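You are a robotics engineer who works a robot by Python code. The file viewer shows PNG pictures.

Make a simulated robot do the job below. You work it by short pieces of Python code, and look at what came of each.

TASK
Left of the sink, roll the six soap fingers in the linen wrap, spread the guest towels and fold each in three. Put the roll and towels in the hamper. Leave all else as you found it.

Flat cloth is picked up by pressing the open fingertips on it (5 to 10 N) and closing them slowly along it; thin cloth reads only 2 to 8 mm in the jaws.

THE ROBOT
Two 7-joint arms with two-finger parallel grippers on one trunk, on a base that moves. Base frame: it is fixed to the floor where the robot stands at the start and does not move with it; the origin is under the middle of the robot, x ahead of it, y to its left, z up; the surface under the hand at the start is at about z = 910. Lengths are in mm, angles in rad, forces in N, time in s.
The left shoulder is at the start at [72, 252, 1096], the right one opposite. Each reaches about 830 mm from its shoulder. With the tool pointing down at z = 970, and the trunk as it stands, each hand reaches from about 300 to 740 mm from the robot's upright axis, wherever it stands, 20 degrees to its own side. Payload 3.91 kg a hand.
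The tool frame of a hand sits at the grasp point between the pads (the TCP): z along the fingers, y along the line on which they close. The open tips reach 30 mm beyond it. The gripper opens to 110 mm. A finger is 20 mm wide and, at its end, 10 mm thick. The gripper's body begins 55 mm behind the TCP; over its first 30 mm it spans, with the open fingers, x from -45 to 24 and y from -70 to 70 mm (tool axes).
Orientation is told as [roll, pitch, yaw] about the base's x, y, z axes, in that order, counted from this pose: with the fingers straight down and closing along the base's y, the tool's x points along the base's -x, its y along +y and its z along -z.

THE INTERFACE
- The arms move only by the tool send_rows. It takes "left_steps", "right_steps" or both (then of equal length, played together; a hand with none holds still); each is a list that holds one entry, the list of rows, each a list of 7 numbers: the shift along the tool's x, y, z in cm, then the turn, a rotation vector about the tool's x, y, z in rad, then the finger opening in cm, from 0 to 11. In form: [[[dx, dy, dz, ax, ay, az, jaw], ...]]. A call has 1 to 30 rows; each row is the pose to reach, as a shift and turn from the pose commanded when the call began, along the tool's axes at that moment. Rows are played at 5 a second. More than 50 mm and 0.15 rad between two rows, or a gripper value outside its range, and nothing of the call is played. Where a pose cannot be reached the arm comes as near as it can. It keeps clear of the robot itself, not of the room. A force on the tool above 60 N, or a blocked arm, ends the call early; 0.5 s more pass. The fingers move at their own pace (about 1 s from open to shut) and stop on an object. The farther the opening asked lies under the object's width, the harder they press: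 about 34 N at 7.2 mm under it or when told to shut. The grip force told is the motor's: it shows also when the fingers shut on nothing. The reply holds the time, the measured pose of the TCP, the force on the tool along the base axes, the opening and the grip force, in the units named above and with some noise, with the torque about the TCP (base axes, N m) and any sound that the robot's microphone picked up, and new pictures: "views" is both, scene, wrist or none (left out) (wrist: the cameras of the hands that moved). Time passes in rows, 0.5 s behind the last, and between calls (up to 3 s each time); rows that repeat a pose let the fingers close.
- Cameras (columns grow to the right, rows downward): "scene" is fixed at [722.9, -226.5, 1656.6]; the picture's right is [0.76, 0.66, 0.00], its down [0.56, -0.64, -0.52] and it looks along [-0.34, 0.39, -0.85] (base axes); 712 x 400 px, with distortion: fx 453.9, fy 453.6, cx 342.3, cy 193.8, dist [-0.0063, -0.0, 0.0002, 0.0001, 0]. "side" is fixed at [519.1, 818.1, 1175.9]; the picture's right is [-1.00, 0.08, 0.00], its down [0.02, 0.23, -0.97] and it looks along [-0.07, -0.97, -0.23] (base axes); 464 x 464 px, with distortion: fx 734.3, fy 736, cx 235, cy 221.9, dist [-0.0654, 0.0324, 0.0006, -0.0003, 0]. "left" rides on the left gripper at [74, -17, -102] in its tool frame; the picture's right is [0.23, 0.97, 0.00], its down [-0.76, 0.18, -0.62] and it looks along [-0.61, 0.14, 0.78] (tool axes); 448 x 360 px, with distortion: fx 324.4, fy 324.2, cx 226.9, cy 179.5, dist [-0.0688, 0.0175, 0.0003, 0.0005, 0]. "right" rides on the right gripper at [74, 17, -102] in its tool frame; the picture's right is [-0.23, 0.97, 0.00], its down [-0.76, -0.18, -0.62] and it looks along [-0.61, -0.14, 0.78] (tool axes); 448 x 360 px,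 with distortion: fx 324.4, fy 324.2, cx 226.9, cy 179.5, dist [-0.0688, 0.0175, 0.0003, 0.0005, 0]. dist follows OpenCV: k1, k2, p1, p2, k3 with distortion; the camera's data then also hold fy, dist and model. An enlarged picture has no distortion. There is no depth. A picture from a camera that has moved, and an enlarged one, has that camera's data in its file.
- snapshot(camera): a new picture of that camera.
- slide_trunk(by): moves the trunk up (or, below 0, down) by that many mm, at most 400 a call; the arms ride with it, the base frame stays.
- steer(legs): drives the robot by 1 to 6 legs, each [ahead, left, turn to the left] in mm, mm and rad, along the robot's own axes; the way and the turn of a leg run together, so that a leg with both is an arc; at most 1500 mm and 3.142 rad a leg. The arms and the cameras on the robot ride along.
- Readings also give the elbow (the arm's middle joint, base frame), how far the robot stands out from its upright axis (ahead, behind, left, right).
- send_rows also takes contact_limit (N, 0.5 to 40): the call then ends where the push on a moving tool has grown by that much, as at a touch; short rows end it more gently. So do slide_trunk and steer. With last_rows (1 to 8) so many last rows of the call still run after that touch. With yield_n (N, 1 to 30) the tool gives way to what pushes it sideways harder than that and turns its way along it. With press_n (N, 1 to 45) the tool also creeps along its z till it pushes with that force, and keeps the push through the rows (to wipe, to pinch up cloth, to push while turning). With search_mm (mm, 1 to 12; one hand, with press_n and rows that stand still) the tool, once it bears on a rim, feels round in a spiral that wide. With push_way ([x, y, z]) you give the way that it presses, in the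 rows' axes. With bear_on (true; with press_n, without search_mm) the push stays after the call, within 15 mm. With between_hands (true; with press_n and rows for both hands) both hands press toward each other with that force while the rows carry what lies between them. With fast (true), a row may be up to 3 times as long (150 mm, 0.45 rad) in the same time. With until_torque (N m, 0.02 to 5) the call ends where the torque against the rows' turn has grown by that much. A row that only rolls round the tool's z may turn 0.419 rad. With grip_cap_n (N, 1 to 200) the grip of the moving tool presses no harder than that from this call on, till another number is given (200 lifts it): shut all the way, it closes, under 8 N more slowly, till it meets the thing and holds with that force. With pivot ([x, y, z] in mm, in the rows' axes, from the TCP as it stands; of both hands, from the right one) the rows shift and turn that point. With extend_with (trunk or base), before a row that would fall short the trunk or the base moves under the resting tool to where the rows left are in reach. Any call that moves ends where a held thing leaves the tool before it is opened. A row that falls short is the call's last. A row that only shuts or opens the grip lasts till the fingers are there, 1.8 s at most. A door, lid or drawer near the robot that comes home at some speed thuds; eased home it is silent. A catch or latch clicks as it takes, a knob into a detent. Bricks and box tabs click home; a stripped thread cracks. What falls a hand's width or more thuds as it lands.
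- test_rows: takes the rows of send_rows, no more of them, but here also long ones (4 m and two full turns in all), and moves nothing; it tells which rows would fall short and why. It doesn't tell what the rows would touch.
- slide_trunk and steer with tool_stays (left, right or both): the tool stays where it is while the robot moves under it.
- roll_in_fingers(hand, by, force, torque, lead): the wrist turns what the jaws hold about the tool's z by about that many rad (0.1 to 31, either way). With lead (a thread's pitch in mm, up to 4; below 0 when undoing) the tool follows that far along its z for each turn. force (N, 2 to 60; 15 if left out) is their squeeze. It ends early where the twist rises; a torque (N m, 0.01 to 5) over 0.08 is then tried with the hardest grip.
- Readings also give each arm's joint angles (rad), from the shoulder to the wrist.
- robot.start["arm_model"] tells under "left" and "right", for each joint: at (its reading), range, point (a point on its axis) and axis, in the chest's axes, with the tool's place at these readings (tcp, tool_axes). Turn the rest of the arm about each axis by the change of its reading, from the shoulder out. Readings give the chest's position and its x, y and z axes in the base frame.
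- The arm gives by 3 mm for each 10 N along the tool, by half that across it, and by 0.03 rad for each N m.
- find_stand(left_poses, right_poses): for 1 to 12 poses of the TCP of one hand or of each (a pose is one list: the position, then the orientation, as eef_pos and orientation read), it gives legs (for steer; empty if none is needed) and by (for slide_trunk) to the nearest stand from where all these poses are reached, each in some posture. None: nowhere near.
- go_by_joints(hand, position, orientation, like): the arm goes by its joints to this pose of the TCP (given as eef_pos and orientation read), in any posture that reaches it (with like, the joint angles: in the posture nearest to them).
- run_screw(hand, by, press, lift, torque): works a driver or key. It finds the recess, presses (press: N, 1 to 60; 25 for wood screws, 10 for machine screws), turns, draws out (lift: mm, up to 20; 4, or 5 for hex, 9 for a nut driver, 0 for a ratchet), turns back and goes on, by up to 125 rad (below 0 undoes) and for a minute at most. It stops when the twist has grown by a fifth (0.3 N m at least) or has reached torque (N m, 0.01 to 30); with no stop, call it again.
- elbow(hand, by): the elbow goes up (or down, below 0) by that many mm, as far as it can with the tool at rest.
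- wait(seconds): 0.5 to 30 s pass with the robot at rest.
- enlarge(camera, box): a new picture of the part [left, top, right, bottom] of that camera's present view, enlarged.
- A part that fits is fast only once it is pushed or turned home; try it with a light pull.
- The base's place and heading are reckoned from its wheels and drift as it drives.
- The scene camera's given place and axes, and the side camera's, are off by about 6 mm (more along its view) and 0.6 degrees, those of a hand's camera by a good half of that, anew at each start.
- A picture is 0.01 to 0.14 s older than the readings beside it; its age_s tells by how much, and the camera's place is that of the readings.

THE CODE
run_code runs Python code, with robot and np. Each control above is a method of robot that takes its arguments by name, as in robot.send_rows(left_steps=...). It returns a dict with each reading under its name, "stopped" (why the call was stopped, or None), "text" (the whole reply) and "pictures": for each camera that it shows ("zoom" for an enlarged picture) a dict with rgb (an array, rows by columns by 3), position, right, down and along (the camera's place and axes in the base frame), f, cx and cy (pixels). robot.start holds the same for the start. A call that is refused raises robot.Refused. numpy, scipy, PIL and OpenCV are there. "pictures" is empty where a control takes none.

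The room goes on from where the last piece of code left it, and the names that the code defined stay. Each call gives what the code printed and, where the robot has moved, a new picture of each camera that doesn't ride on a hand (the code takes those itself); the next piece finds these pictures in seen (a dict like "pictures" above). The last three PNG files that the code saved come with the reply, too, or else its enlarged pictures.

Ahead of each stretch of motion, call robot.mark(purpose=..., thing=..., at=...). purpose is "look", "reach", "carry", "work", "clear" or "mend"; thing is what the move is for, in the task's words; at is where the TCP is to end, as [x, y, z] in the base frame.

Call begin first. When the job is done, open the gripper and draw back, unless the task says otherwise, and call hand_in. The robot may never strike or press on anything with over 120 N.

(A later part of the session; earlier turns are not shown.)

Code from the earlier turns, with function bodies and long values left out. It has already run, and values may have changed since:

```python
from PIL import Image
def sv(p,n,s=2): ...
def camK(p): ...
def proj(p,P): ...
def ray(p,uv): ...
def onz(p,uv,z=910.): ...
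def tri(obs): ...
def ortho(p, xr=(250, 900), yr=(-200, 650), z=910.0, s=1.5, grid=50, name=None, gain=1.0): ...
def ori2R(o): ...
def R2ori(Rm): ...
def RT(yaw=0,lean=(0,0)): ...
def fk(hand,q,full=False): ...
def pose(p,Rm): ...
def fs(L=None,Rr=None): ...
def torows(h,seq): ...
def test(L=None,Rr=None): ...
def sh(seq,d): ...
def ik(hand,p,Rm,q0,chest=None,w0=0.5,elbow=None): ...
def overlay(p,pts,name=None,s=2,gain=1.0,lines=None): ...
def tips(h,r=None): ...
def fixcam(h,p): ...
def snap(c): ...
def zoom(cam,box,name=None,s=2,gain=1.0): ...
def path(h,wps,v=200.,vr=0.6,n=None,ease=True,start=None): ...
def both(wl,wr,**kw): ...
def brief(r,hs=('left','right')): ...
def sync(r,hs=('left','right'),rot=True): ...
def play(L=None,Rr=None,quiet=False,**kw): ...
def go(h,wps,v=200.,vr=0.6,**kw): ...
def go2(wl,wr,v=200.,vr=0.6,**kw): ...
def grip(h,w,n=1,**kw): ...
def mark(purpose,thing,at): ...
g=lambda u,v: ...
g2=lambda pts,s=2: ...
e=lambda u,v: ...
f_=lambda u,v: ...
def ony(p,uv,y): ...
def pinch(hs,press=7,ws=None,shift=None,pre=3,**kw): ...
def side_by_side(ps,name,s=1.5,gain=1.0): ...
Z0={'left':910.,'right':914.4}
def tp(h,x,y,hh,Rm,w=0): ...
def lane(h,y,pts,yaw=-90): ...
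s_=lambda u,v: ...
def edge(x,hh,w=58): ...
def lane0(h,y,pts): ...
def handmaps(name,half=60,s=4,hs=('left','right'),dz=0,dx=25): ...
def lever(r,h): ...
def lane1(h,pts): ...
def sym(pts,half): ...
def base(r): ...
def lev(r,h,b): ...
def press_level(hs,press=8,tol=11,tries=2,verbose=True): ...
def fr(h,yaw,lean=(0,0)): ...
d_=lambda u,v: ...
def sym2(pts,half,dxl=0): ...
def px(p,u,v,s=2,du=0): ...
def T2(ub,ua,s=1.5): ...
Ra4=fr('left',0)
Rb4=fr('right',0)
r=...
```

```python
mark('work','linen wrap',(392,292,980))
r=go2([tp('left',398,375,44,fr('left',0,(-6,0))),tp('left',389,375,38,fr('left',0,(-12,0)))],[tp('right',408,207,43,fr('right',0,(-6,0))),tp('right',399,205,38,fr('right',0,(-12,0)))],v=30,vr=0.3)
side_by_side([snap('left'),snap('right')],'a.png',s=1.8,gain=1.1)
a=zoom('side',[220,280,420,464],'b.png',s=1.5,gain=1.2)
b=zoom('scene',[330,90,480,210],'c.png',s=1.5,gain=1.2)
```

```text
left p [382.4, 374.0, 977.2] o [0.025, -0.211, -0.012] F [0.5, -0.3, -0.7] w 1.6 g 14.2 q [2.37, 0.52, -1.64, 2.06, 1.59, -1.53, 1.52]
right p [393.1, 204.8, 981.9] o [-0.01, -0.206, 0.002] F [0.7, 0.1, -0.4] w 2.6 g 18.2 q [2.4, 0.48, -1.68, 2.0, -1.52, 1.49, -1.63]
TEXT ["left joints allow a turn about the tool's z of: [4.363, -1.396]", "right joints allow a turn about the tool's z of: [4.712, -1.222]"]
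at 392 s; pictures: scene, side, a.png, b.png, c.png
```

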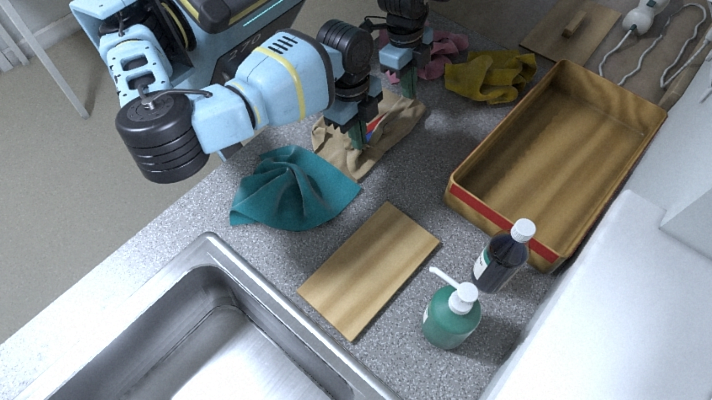

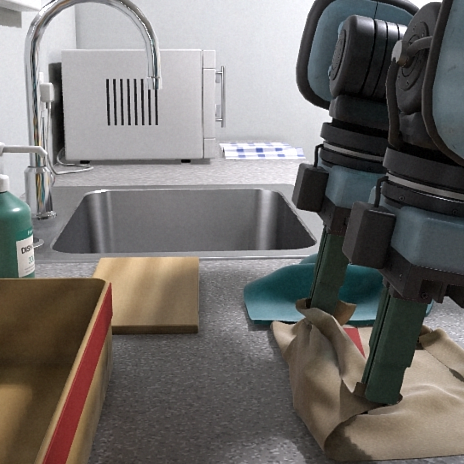

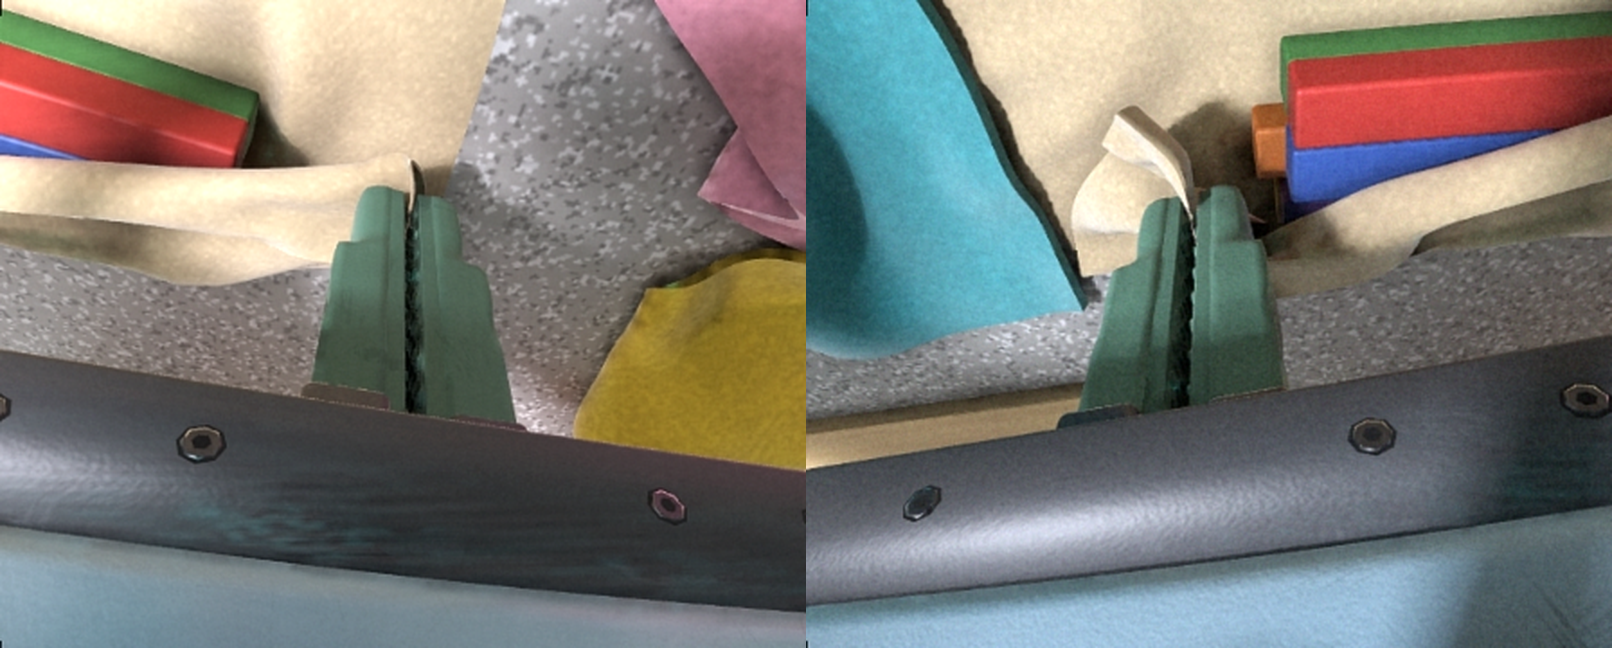

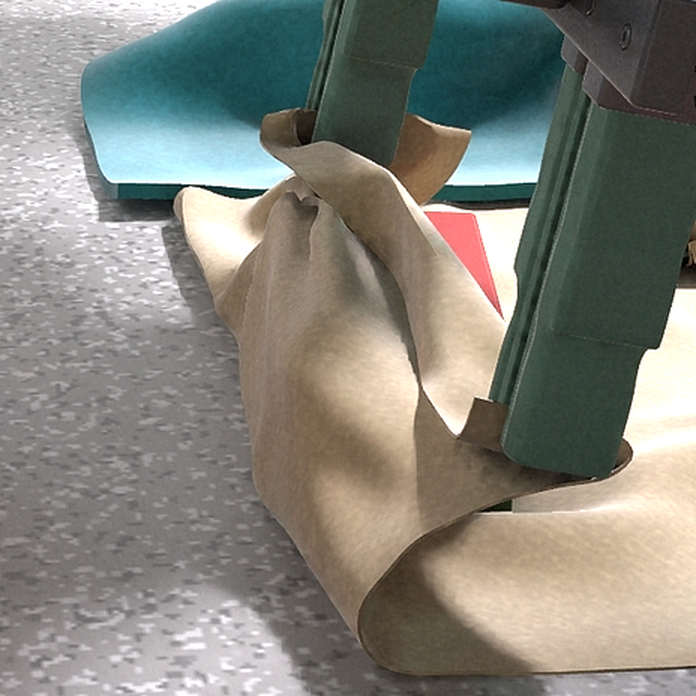

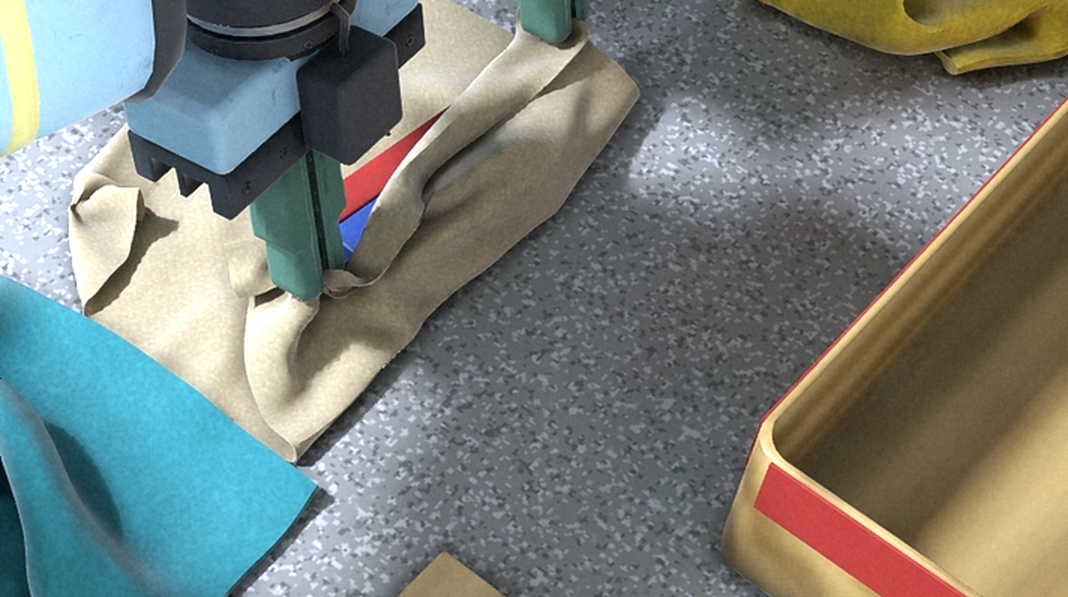

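```python
pl=snap('left'); pr=snap('right')
o1=ortho(pl,xr=(350,470),yr=(250,410),z=Z0['left']+32.5,s=5,grid=10)
o2=ortho(pr,xr=(350,470),yr=(170,330),z=Z0['right']+32.5,s=5,grid=10)
W=Image.new('RGB',(o1.width*2,o1.height)); W.paste(o1,(0,0)); W.paste(o2,(o1.width,0)); W.save('c.png')
o=ortho(b,xr=(340,480),yr=(140,420),z=945,s=4,grid=20,name='a.png',gain=1.15)
```

```text
at 392 s; pictures: c.png, a.png
```

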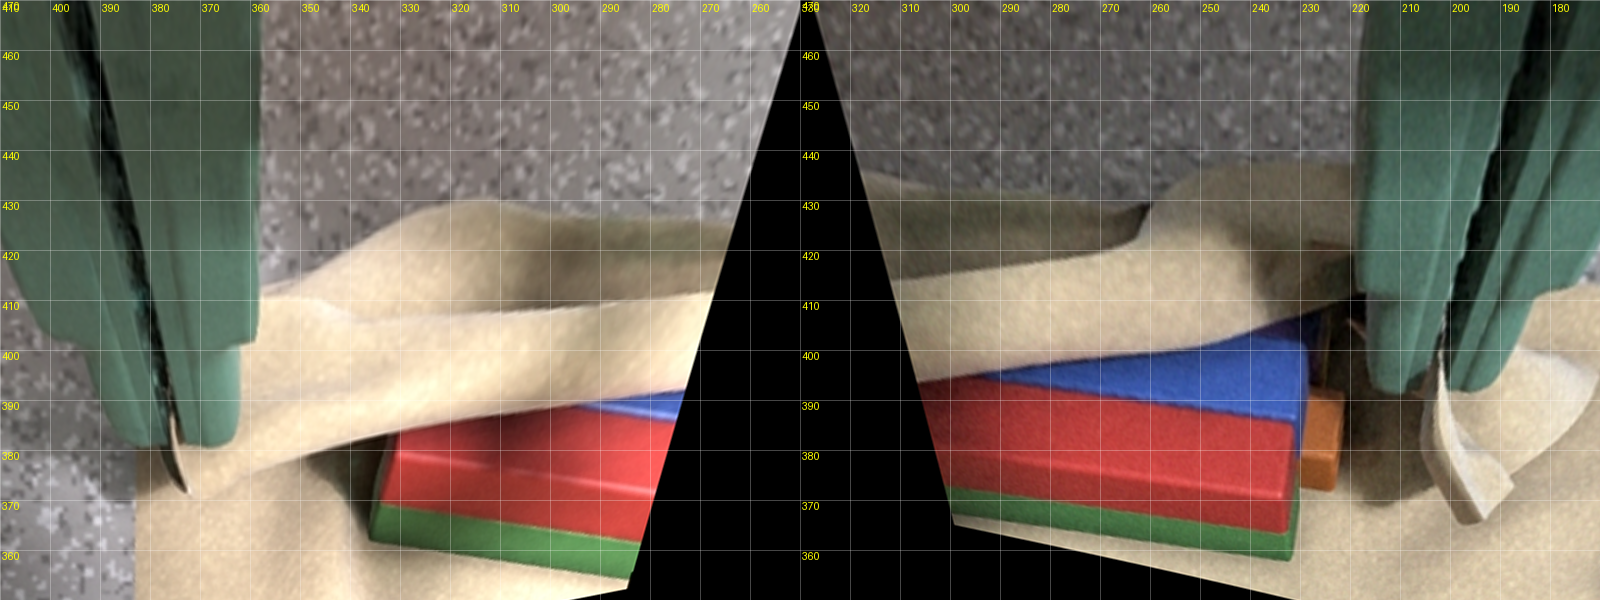

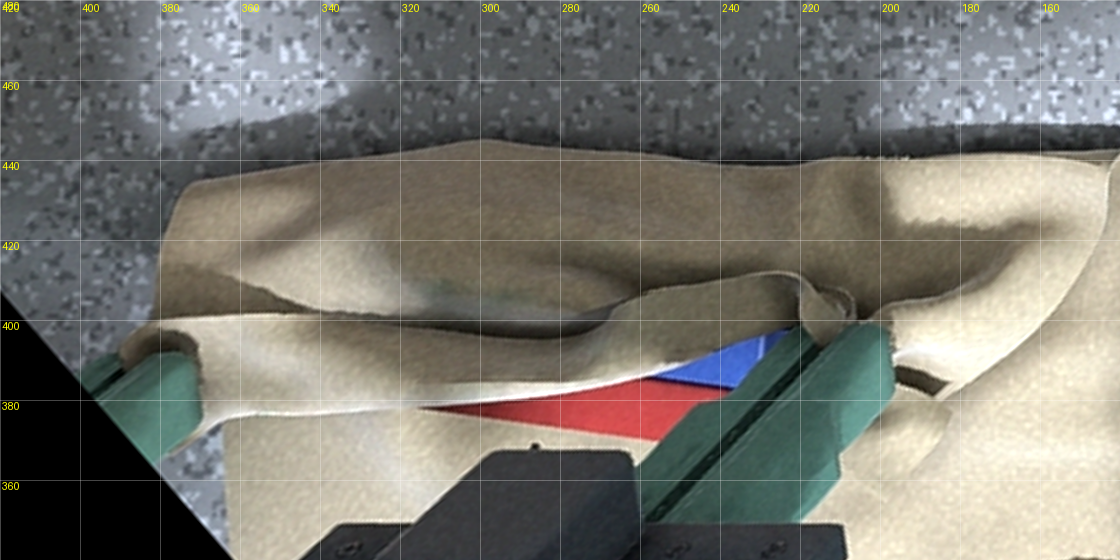

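```python
mark('mend','linen wrap',(385,198,1005))
r=grip('right',22,1,quiet=True)
r=go('right',[tp('right',396,203,56,fr('right',0,(-10,0)),24),tp('right',388,196,66,fr('right',0,(-4,0)),26)],v=60,vr=0.3)
pr=snap('right'); overlay(pr,tips('right'),'a.png',s=2,gain=1.1)
a=zoom('side',[220,280,420,464],'b.png',s=1.5,gain=1.2)
b=zoom('scene',[320,100,440,200],'c.png',s=1.5,gain=1.2)
```

```text
right p [385.6, 196.3, 1010.5] o [-0.008, -0.07, 0.003] F [0.4, 0.0, -0.4] w 24.6 g 0.1 q [2.42, 0.49, -1.62, 1.92, -1.34, 1.57, -1.73]
TEXT ["right joints allow a turn about the tool's z of: [4.887, -1.222]"]
at 394 s; pictures: scene, side, a.png, b.png, c.png
```

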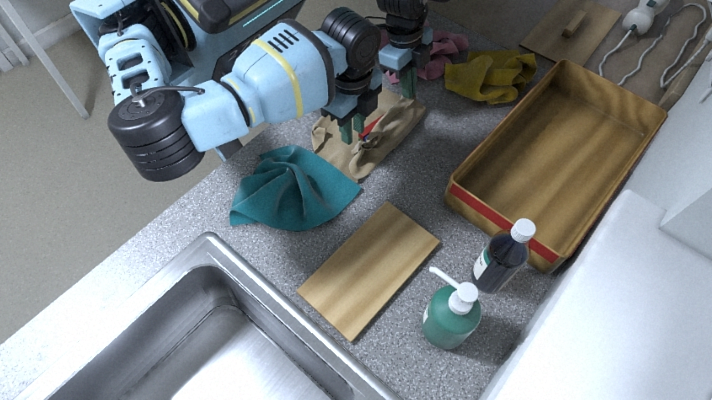

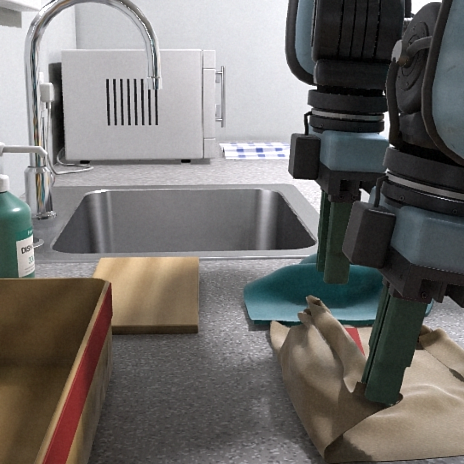

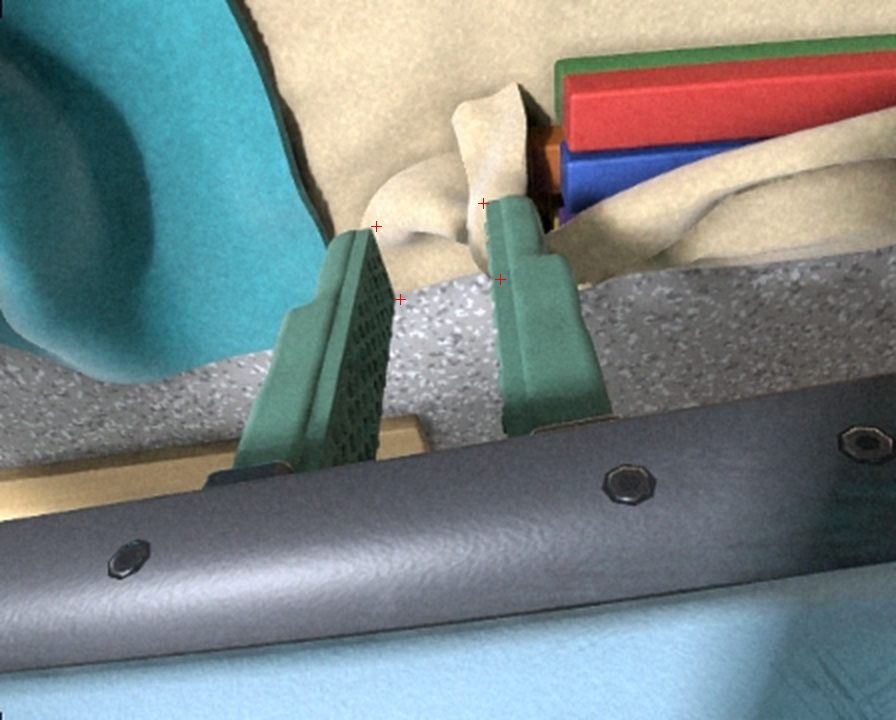

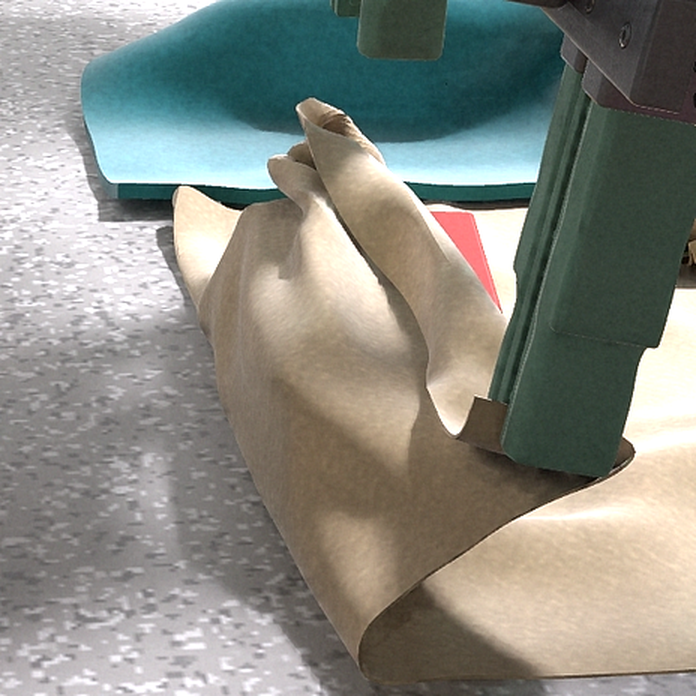

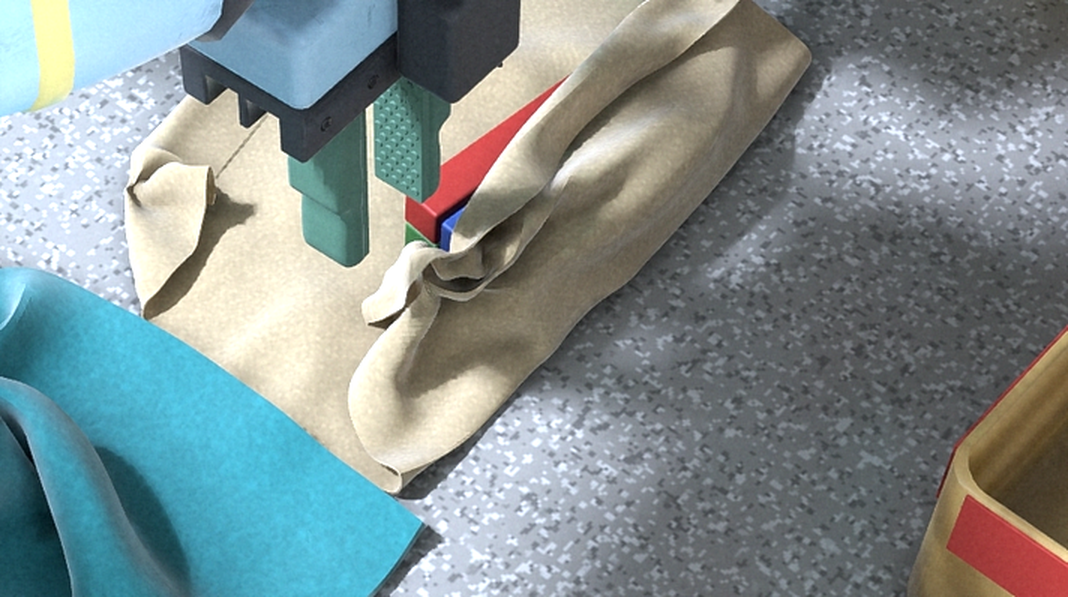

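```python
for uh,ub in [((517,85),(362,303)),((517,85),(370,323)),((455,112),(370,323)),((455,112),(362,303)),((566,75),(406,208)),((562,147),(440,222))]:
    X,e=tri([px(pr,*uh,2),px(b,*ub,1.5)]); print(uh,ub,np.round(X,1),np.round(e,1))
b2=zoom('scene',[345,135,395,180],'c.png',s=1.5,gain=1.1)
z2=zoom('right',[160,20,320,160],'a.png',s=1.5,gain=1.0)
```

```text
(517, 85) (362, 303) [374.  214.7 910.9] [8. 8.]
(517, 85) (370, 323) [377.4 215.  902. ] [7.8 7.8]
(455, 112) (370, 323) [380.5 200.9 915.2] [1. 1.]
(455, 112) (362, 303) [377.1 201.2 923.4] [1.4 1.4]
(566, 75) (406, 208) [368.8 232.7 937.8] [0.8 0.8]
(562, 147) (440, 222) [384.8 229.5 945.8] [0.1 0.1]
at 394 s; pictures: c.png, a.png
```

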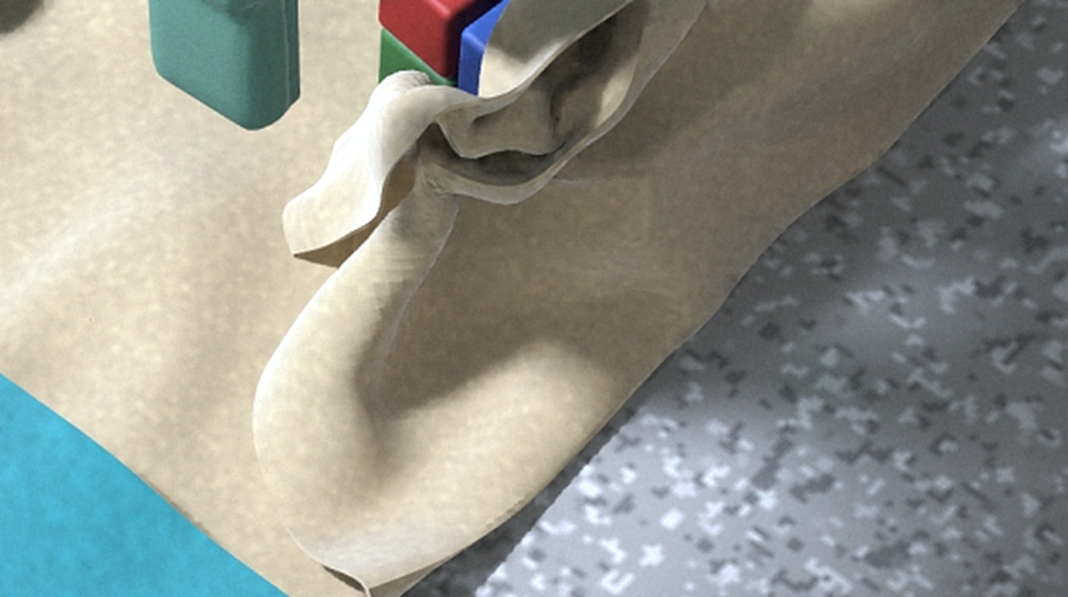

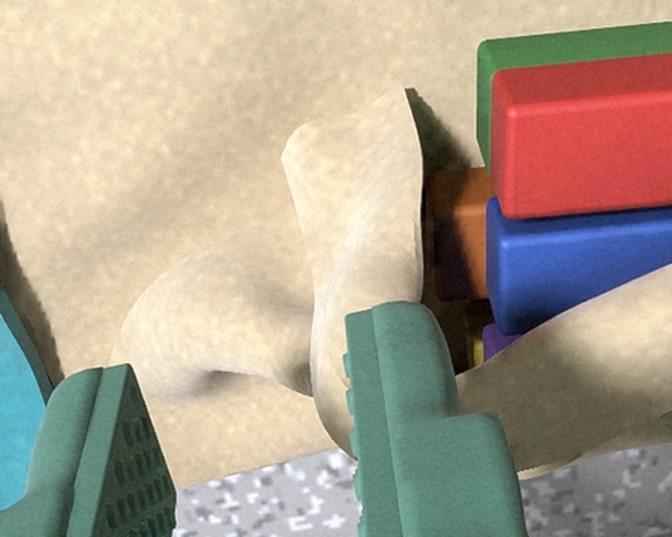

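```python
mark('mend','linen wrap',(376,206,947))
r=go('right',[tp('right',372,205,45,Rb4,24),tp('right',374,205.5,20,Rb4,24),tp('right',376,205.5,2,Rb4,24)],v=70,vr=0.3,quiet=True)
print(r['stopped'],r['right_force'])
pr=snap('right'); overlay(pr,tips('right'),'a.png',s=2,gain=1.1)
b2=zoom('scene',[330,120,400,180],'c.png',s=1.5,gain=1.1)
```

```text
None [0.3, -0.3, 0.3]
at 396 s; pictures: scene, side, a.png, c.png
```

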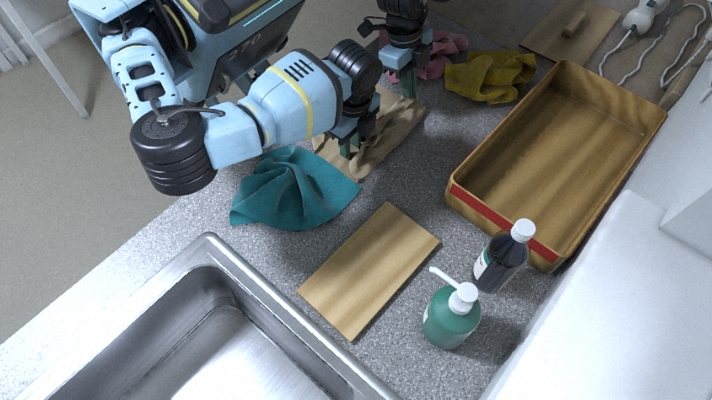

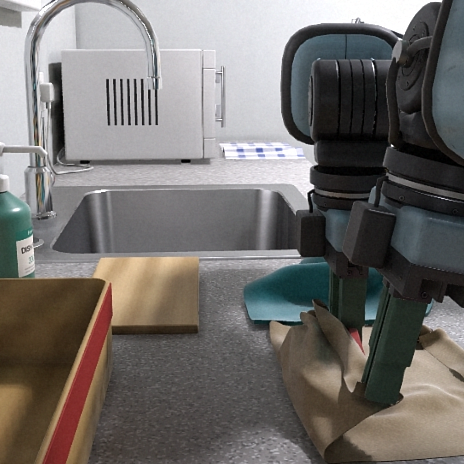

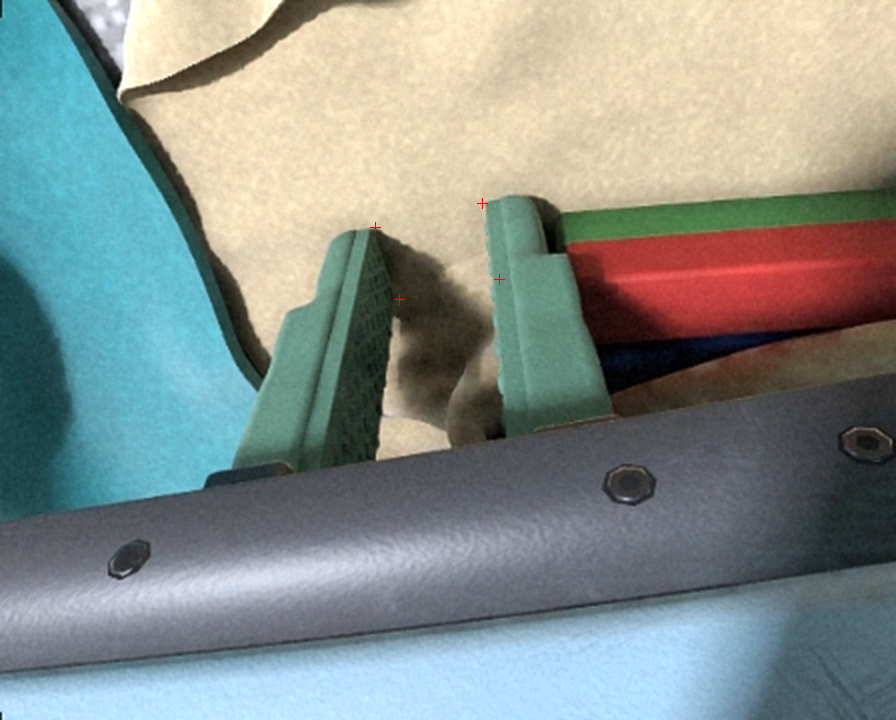

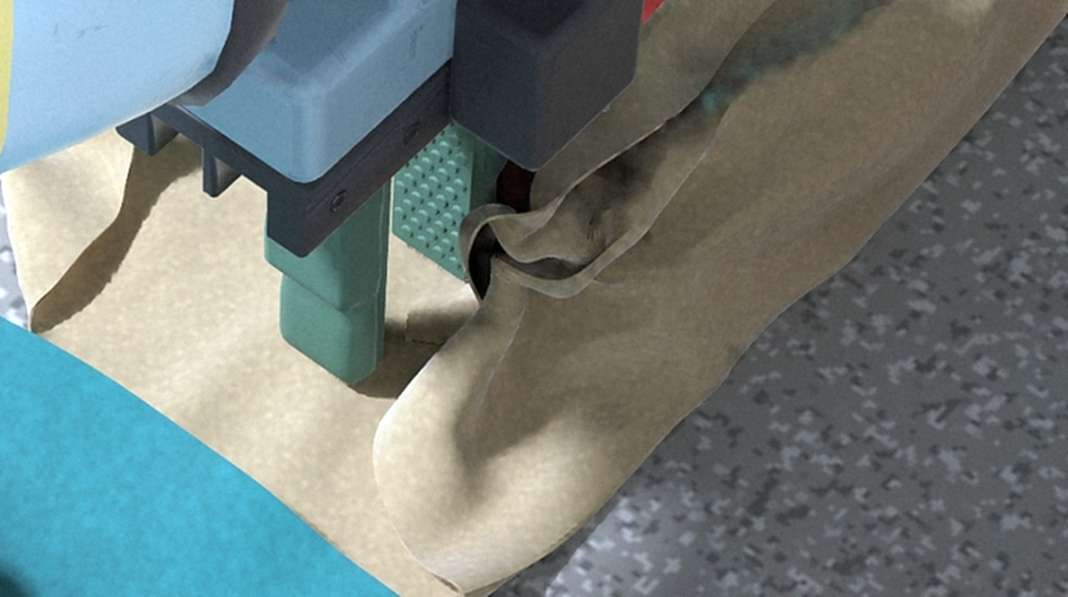

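```python
for nm,uv in [('crest',(485,205)),('crest2',(462,245)),('foot',(478,298)),('lobe top',(500,262)),('lobe mid',(440,350)),('lobe out',(375,450)),('hem',(520,215)),('striptip',(408,340))]:
    q=px(b2,*uv,1.5)[1]
    print(nm,[np.round(onz(b2,[q],z)[0,:2]).tolist() for z in (912,922,932,942,952)])
a=zoom('side',[270,280,370,380],'b.png',s=1.5,gain=1.2)
```

```text
crest [[368.0, 239.0], [373.0, 232.0], [378.0, 226.0], [382.0, 220.0], [387.0, 214.0]]
crest2 [[371.0, 228.0], [376.0, 221.0], [381.0, 215.0], [385.0, 209.0], [390.0, 203.0]]
foot [[382.0, 219.0], [387.0, 213.0], [391.0, 207.0], [396.0, 201.0], [401.0, 195.0]]
lobe top [[380.0, 229.0], [384.0, 223.0], [389.0, 217.0], [394.0, 211.0], [398.0, 205.0]]
lobe mid [[385.0, 204.0], [389.0, 198.0], [394.0, 192.0], [399.0, 187.0], [403.0, 181.0]]
lobe out [[391.0, 176.0], [396.0, 171.0], [400.0, 166.0], [404.0, 160.0], [409.0, 155.0]]
hem [[375.0, 241.0], [380.0, 235.0], [385.0, 229.0], [389.0, 223.0], [394.0, 216.0]]
striptip [[378.0, 202.0], [383.0, 196.0], [388.0, 190.0], [392.0, 184.0], [397.0, 179.0]]
at 396 s; pictures: b.png
```

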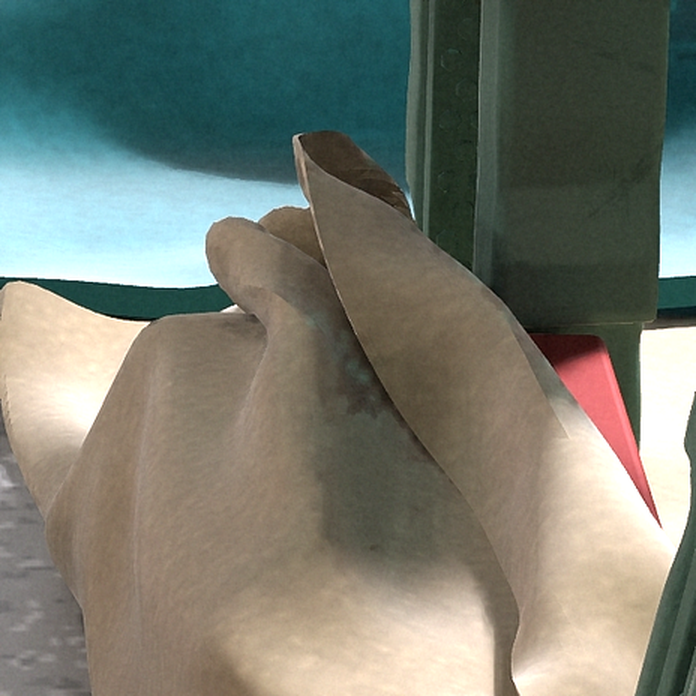

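```python
S=[tp('right',378,204,3,Rb4,22),tp('right',381,204,3,Rb4,16),tp('right',382,205,3,Rb4,8),tp('right',382,206,3,Rb4,0),tp('right',382,206,3,Rb4,0)]
r=play(Rr=S,grip_cap_n=15)
pr=snap('right'); overlay(pr,tips('right'),'a.png',s=2,gain=1.1)
b2=zoom('scene',[330,120,400,180],'c.png',s=1.5,gain=1.1)
```

```text
right p [382.1, 206.0, 947.6] o [-0.006, 0.0, 0.004] F [0.3, -0.3, -0.2] w 0.0 g 27.0 q [2.32, 0.46, -1.69, 1.91, -1.39, 1.5, -1.72]
TEXT ["right joints allow a turn about the tool's z of: [5.061, -1.222]"]
at 397 s; pictures: scene, side, a.png, c.png
```

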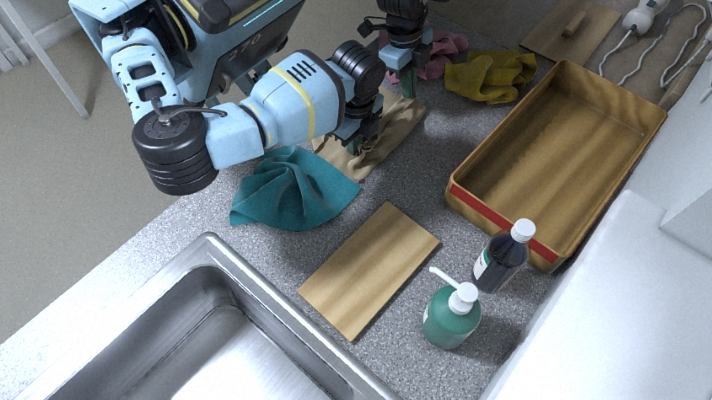

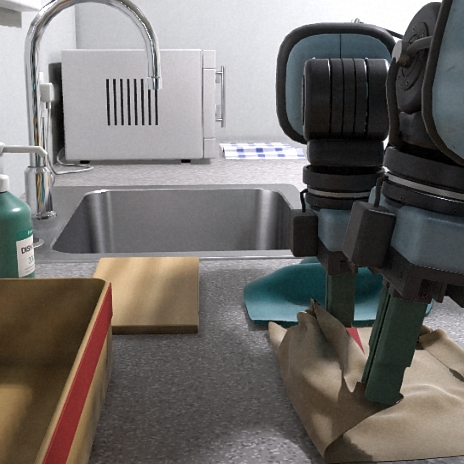

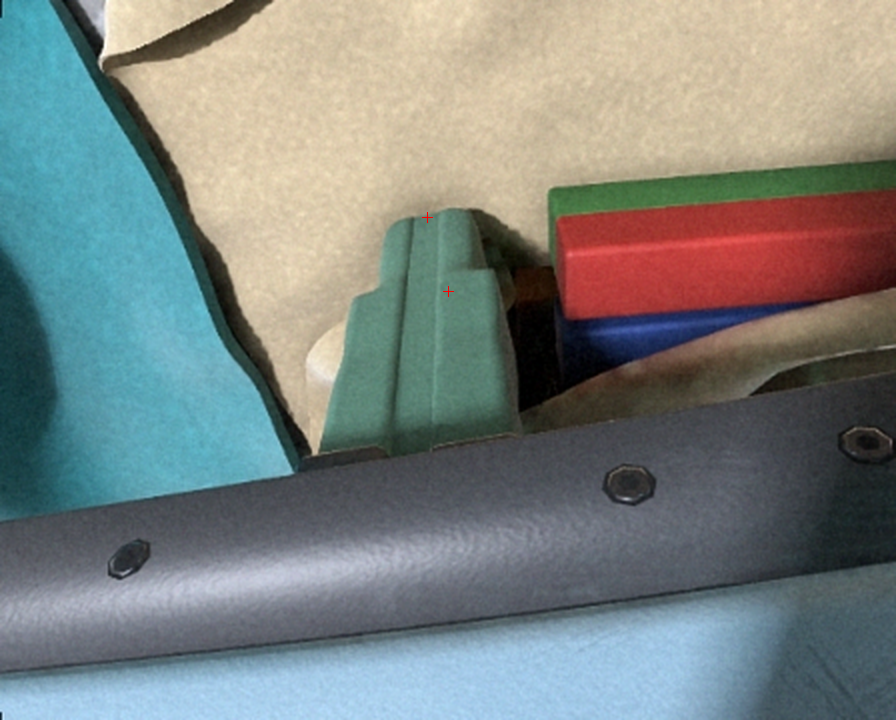

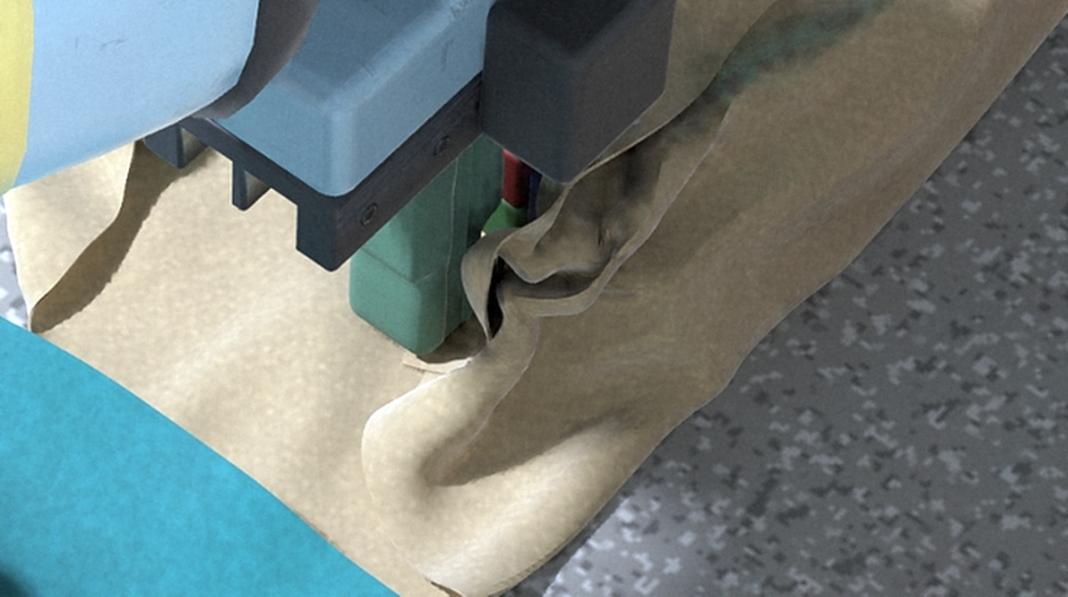

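```python
mark('mend','linen wrap',(402,222,1015))
r=go('right',[tp('right',378,206,30,Rb4,12),tp('right',383,210,62,Rb4,26),tp('right',402,220,72,Rb4,30)],v=90)
pr=snap('right'); overlay(pr,tips('right'),'a.png',s=2,gain=1.1)
b2=zoom('scene',[340,115,410,175],'c.png',s=1.5,gain=1.1)
a=zoom('side',[270,270,370,370],'b.png',s=1.5,gain=1.2)
```

```text
right p [401.7, 220.5, 1016.4] o [-0.004, 0.0, 0.004] F [0.5, -0.2, -0.4] w 28.9 g 0.1 q [2.41, 0.4, -1.61, 1.76, -1.28, 1.6, -1.79]
TEXT ["right joints allow a turn about the tool's z of: [5.061, -1.222]"]
at 399 s; pictures: scene, side, a.png, c.png, b.png
```

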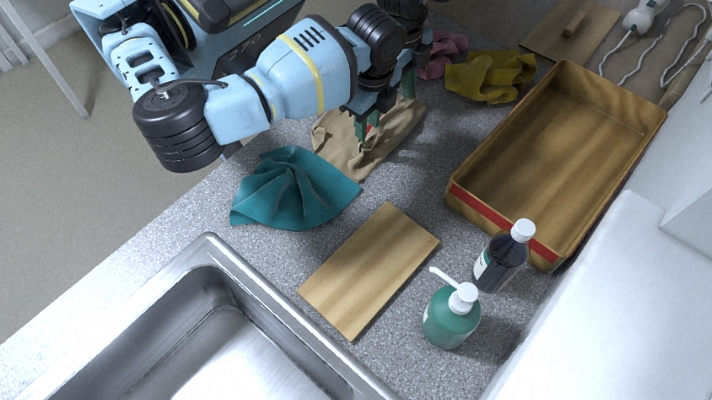

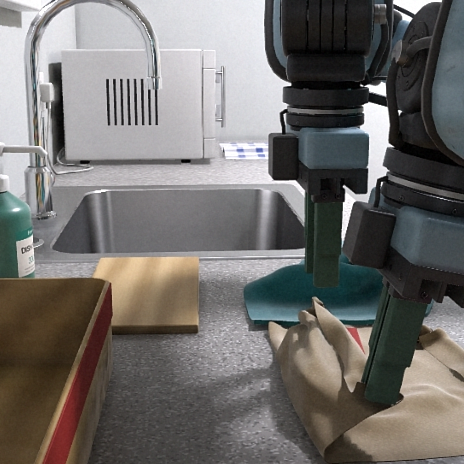

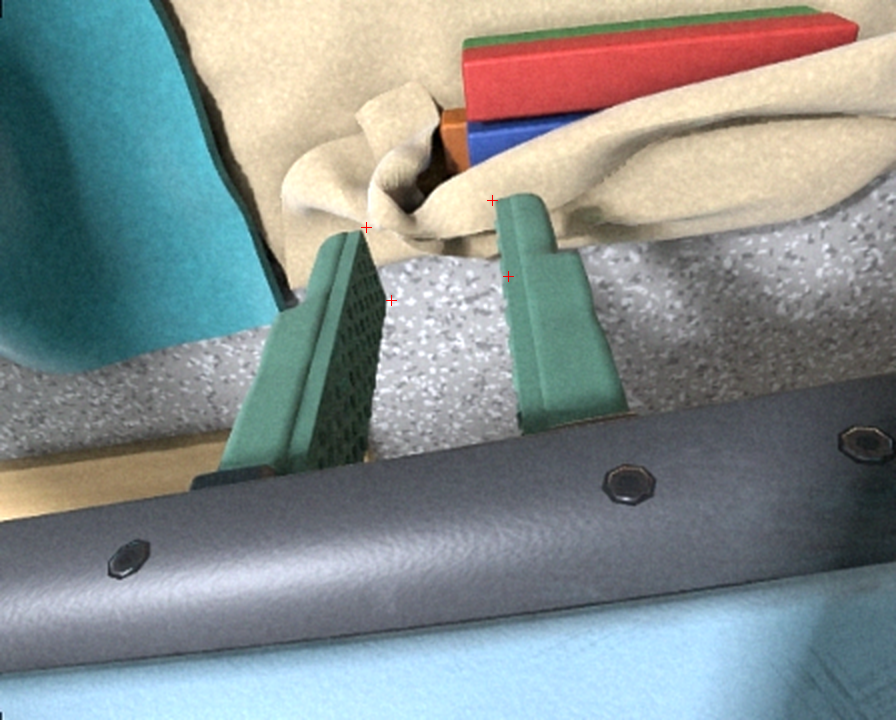

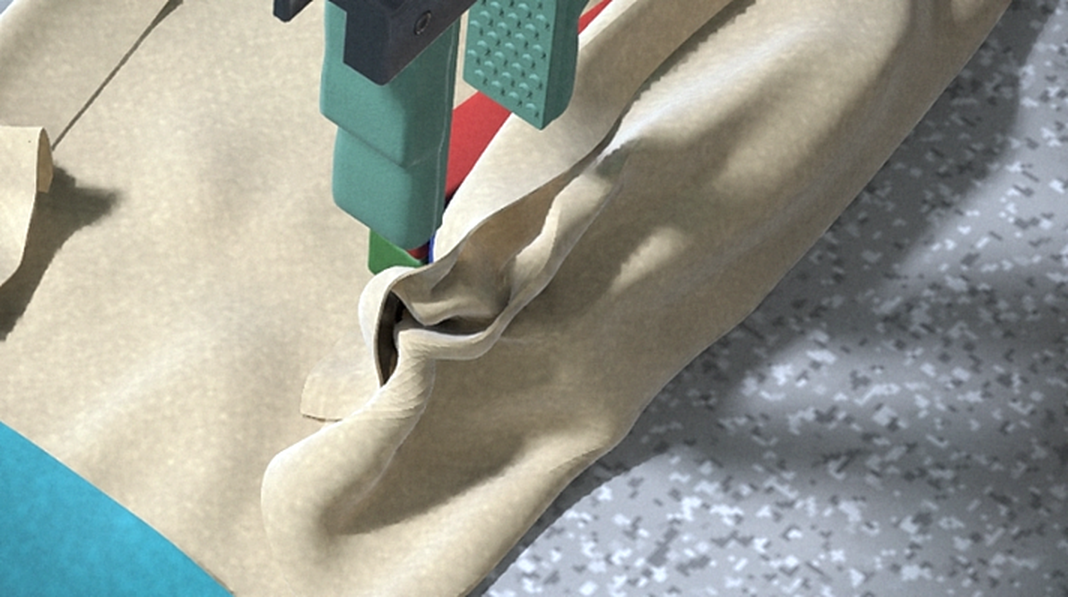

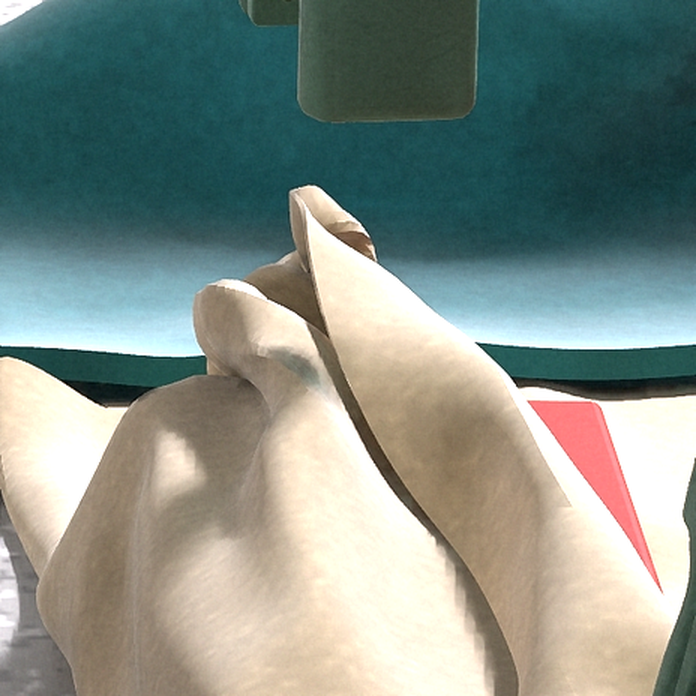

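```python
for nm,ub,ua,uh in [('crest',(425,267),(305,187),(400,232)),('crest b',(390,272),(345,212),(372,205)),('pleat',(485,352),(215,282),None),('hem',(500,210),(308,225),None)]:
    X,e=tri([px(b2,*ub,1.5),px(a,*ua,1.5)]); print(nm,np.round(X,1),np.round(e,1))
    if uh: X,e=tri([px(b2,*ub,1.5),px(pr,*uh,2)]); print('   hand',np.round(X,1),np.round(e,1))
```

```text
crest [401.7 208.6 963.8] [1.3 1.3]
   hand [402.7 208.  967.3] [1.4 1.4]
crest b [395.6 205.9 959.4] [1.6 1.6]
   hand [396.2 203.4 964.2] [0. 0.]
pleat [415.2 209.1 950.5] [1. 1.]
hem [404.8 227.8 965.6] [1.4 1.4]
at 399 s; pictures: none, as the robot has not moved
```

```python
mark('mend','linen wrap',(399,206,985))
Rc=fr('right',32)
r=go('right',[tp('right',399.5,208,62,fr('right',26),22),tp('right',399,206,40,Rc,22)],v=60,vr=0.65,quiet=True)
r=play(Rr=[tp('right',399,206,40,Rc,w) for w in (12,0,0)],grip_cap_n=15)
pr=snap('right'); overlay(pr,tips('right'),'a.png',s=2,gain=1.1)
a=zoom('side',[270,270,370,370],'b.png',s=1.5,gain=1.2)
```

```text
right p [398.8, 205.8, 984.4] o [-0.005, 0.003, 0.559] F [0.4, -0.3, -0.1] w 1.6 g 21.1 q [2.33, 0.45, -1.6, 1.83, -1.36, 1.59, -2.33]
TEXT ["right joints allow a turn about the tool's z of: [5.585, -0.698]"]
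at 402 s; pictures: scene, side, a.png, b.png
```

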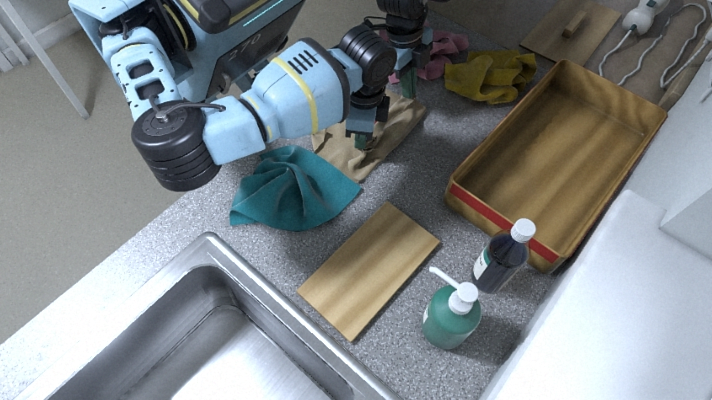

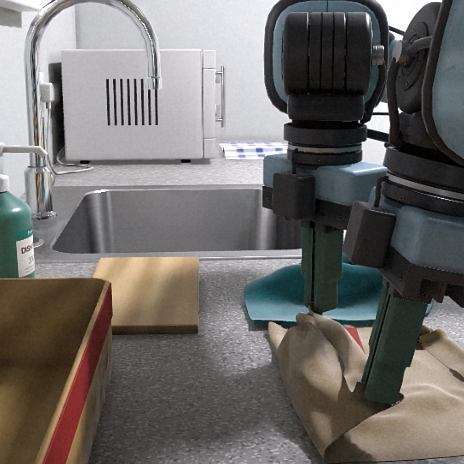

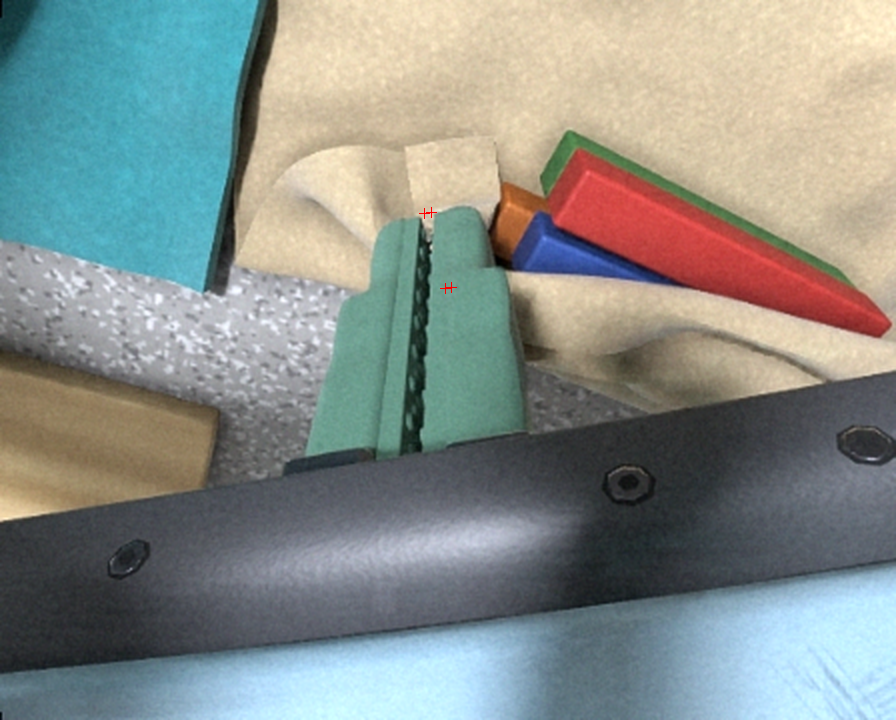

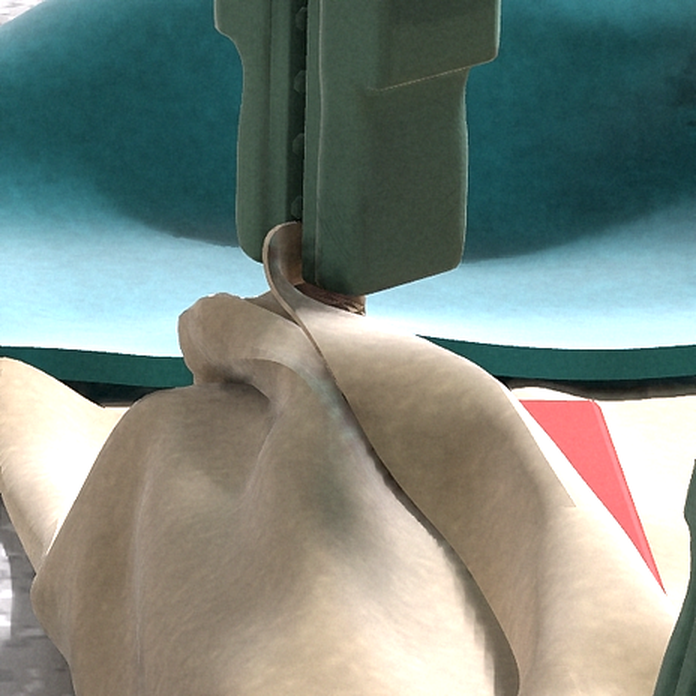

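```python
mark('work','linen wrap',(385,288,1015))
r=go2([tp('left',390,374,50,fr('left',0,(-12,0))),tp('left',388,373,58,fr('left',0,(-12,0)))],[tp('right',397,204,66,fr('right',25)),tp('right',385,201,82,fr('right',15,(-8,0)))],v=45,vr=0.4)
pl=snap('left'); pr=snap('right'); side_by_side([pl,pr],'a.png',s=1.8,gain=1.1)
a=zoom('side',[220,260,420,464],'b.png',s=1.5,gain=1.2)
b=zoom('scene',[320,90,450,200],'c.png',s=1.5,gain=1.2)
```

```text
left p [381.2, 372.2, 997.6] o [0.026, -0.211, -0.012] F [0.4, 0.0, -0.7] w 1.6 g 14.6 q [2.41, 0.52, -1.63, 2.04, 1.65, -1.54, 1.51]
right p [380.5, 201.8, 1026.3] o [-0.047, -0.134, 0.265] F [0.5, 0.1, -0.4] w 1.6 g 20.5 q [2.44, 0.48, -1.59, 1.96, -1.37, 1.59, -1.93]
TEXT ["left joints allow a turn about the tool's z of: [4.363, -1.396]", "right joints allow a turn about the tool's z of: [5.061, -1.047]"]
at 404 s; pictures: scene, side, a.png, b.png, c.png
```

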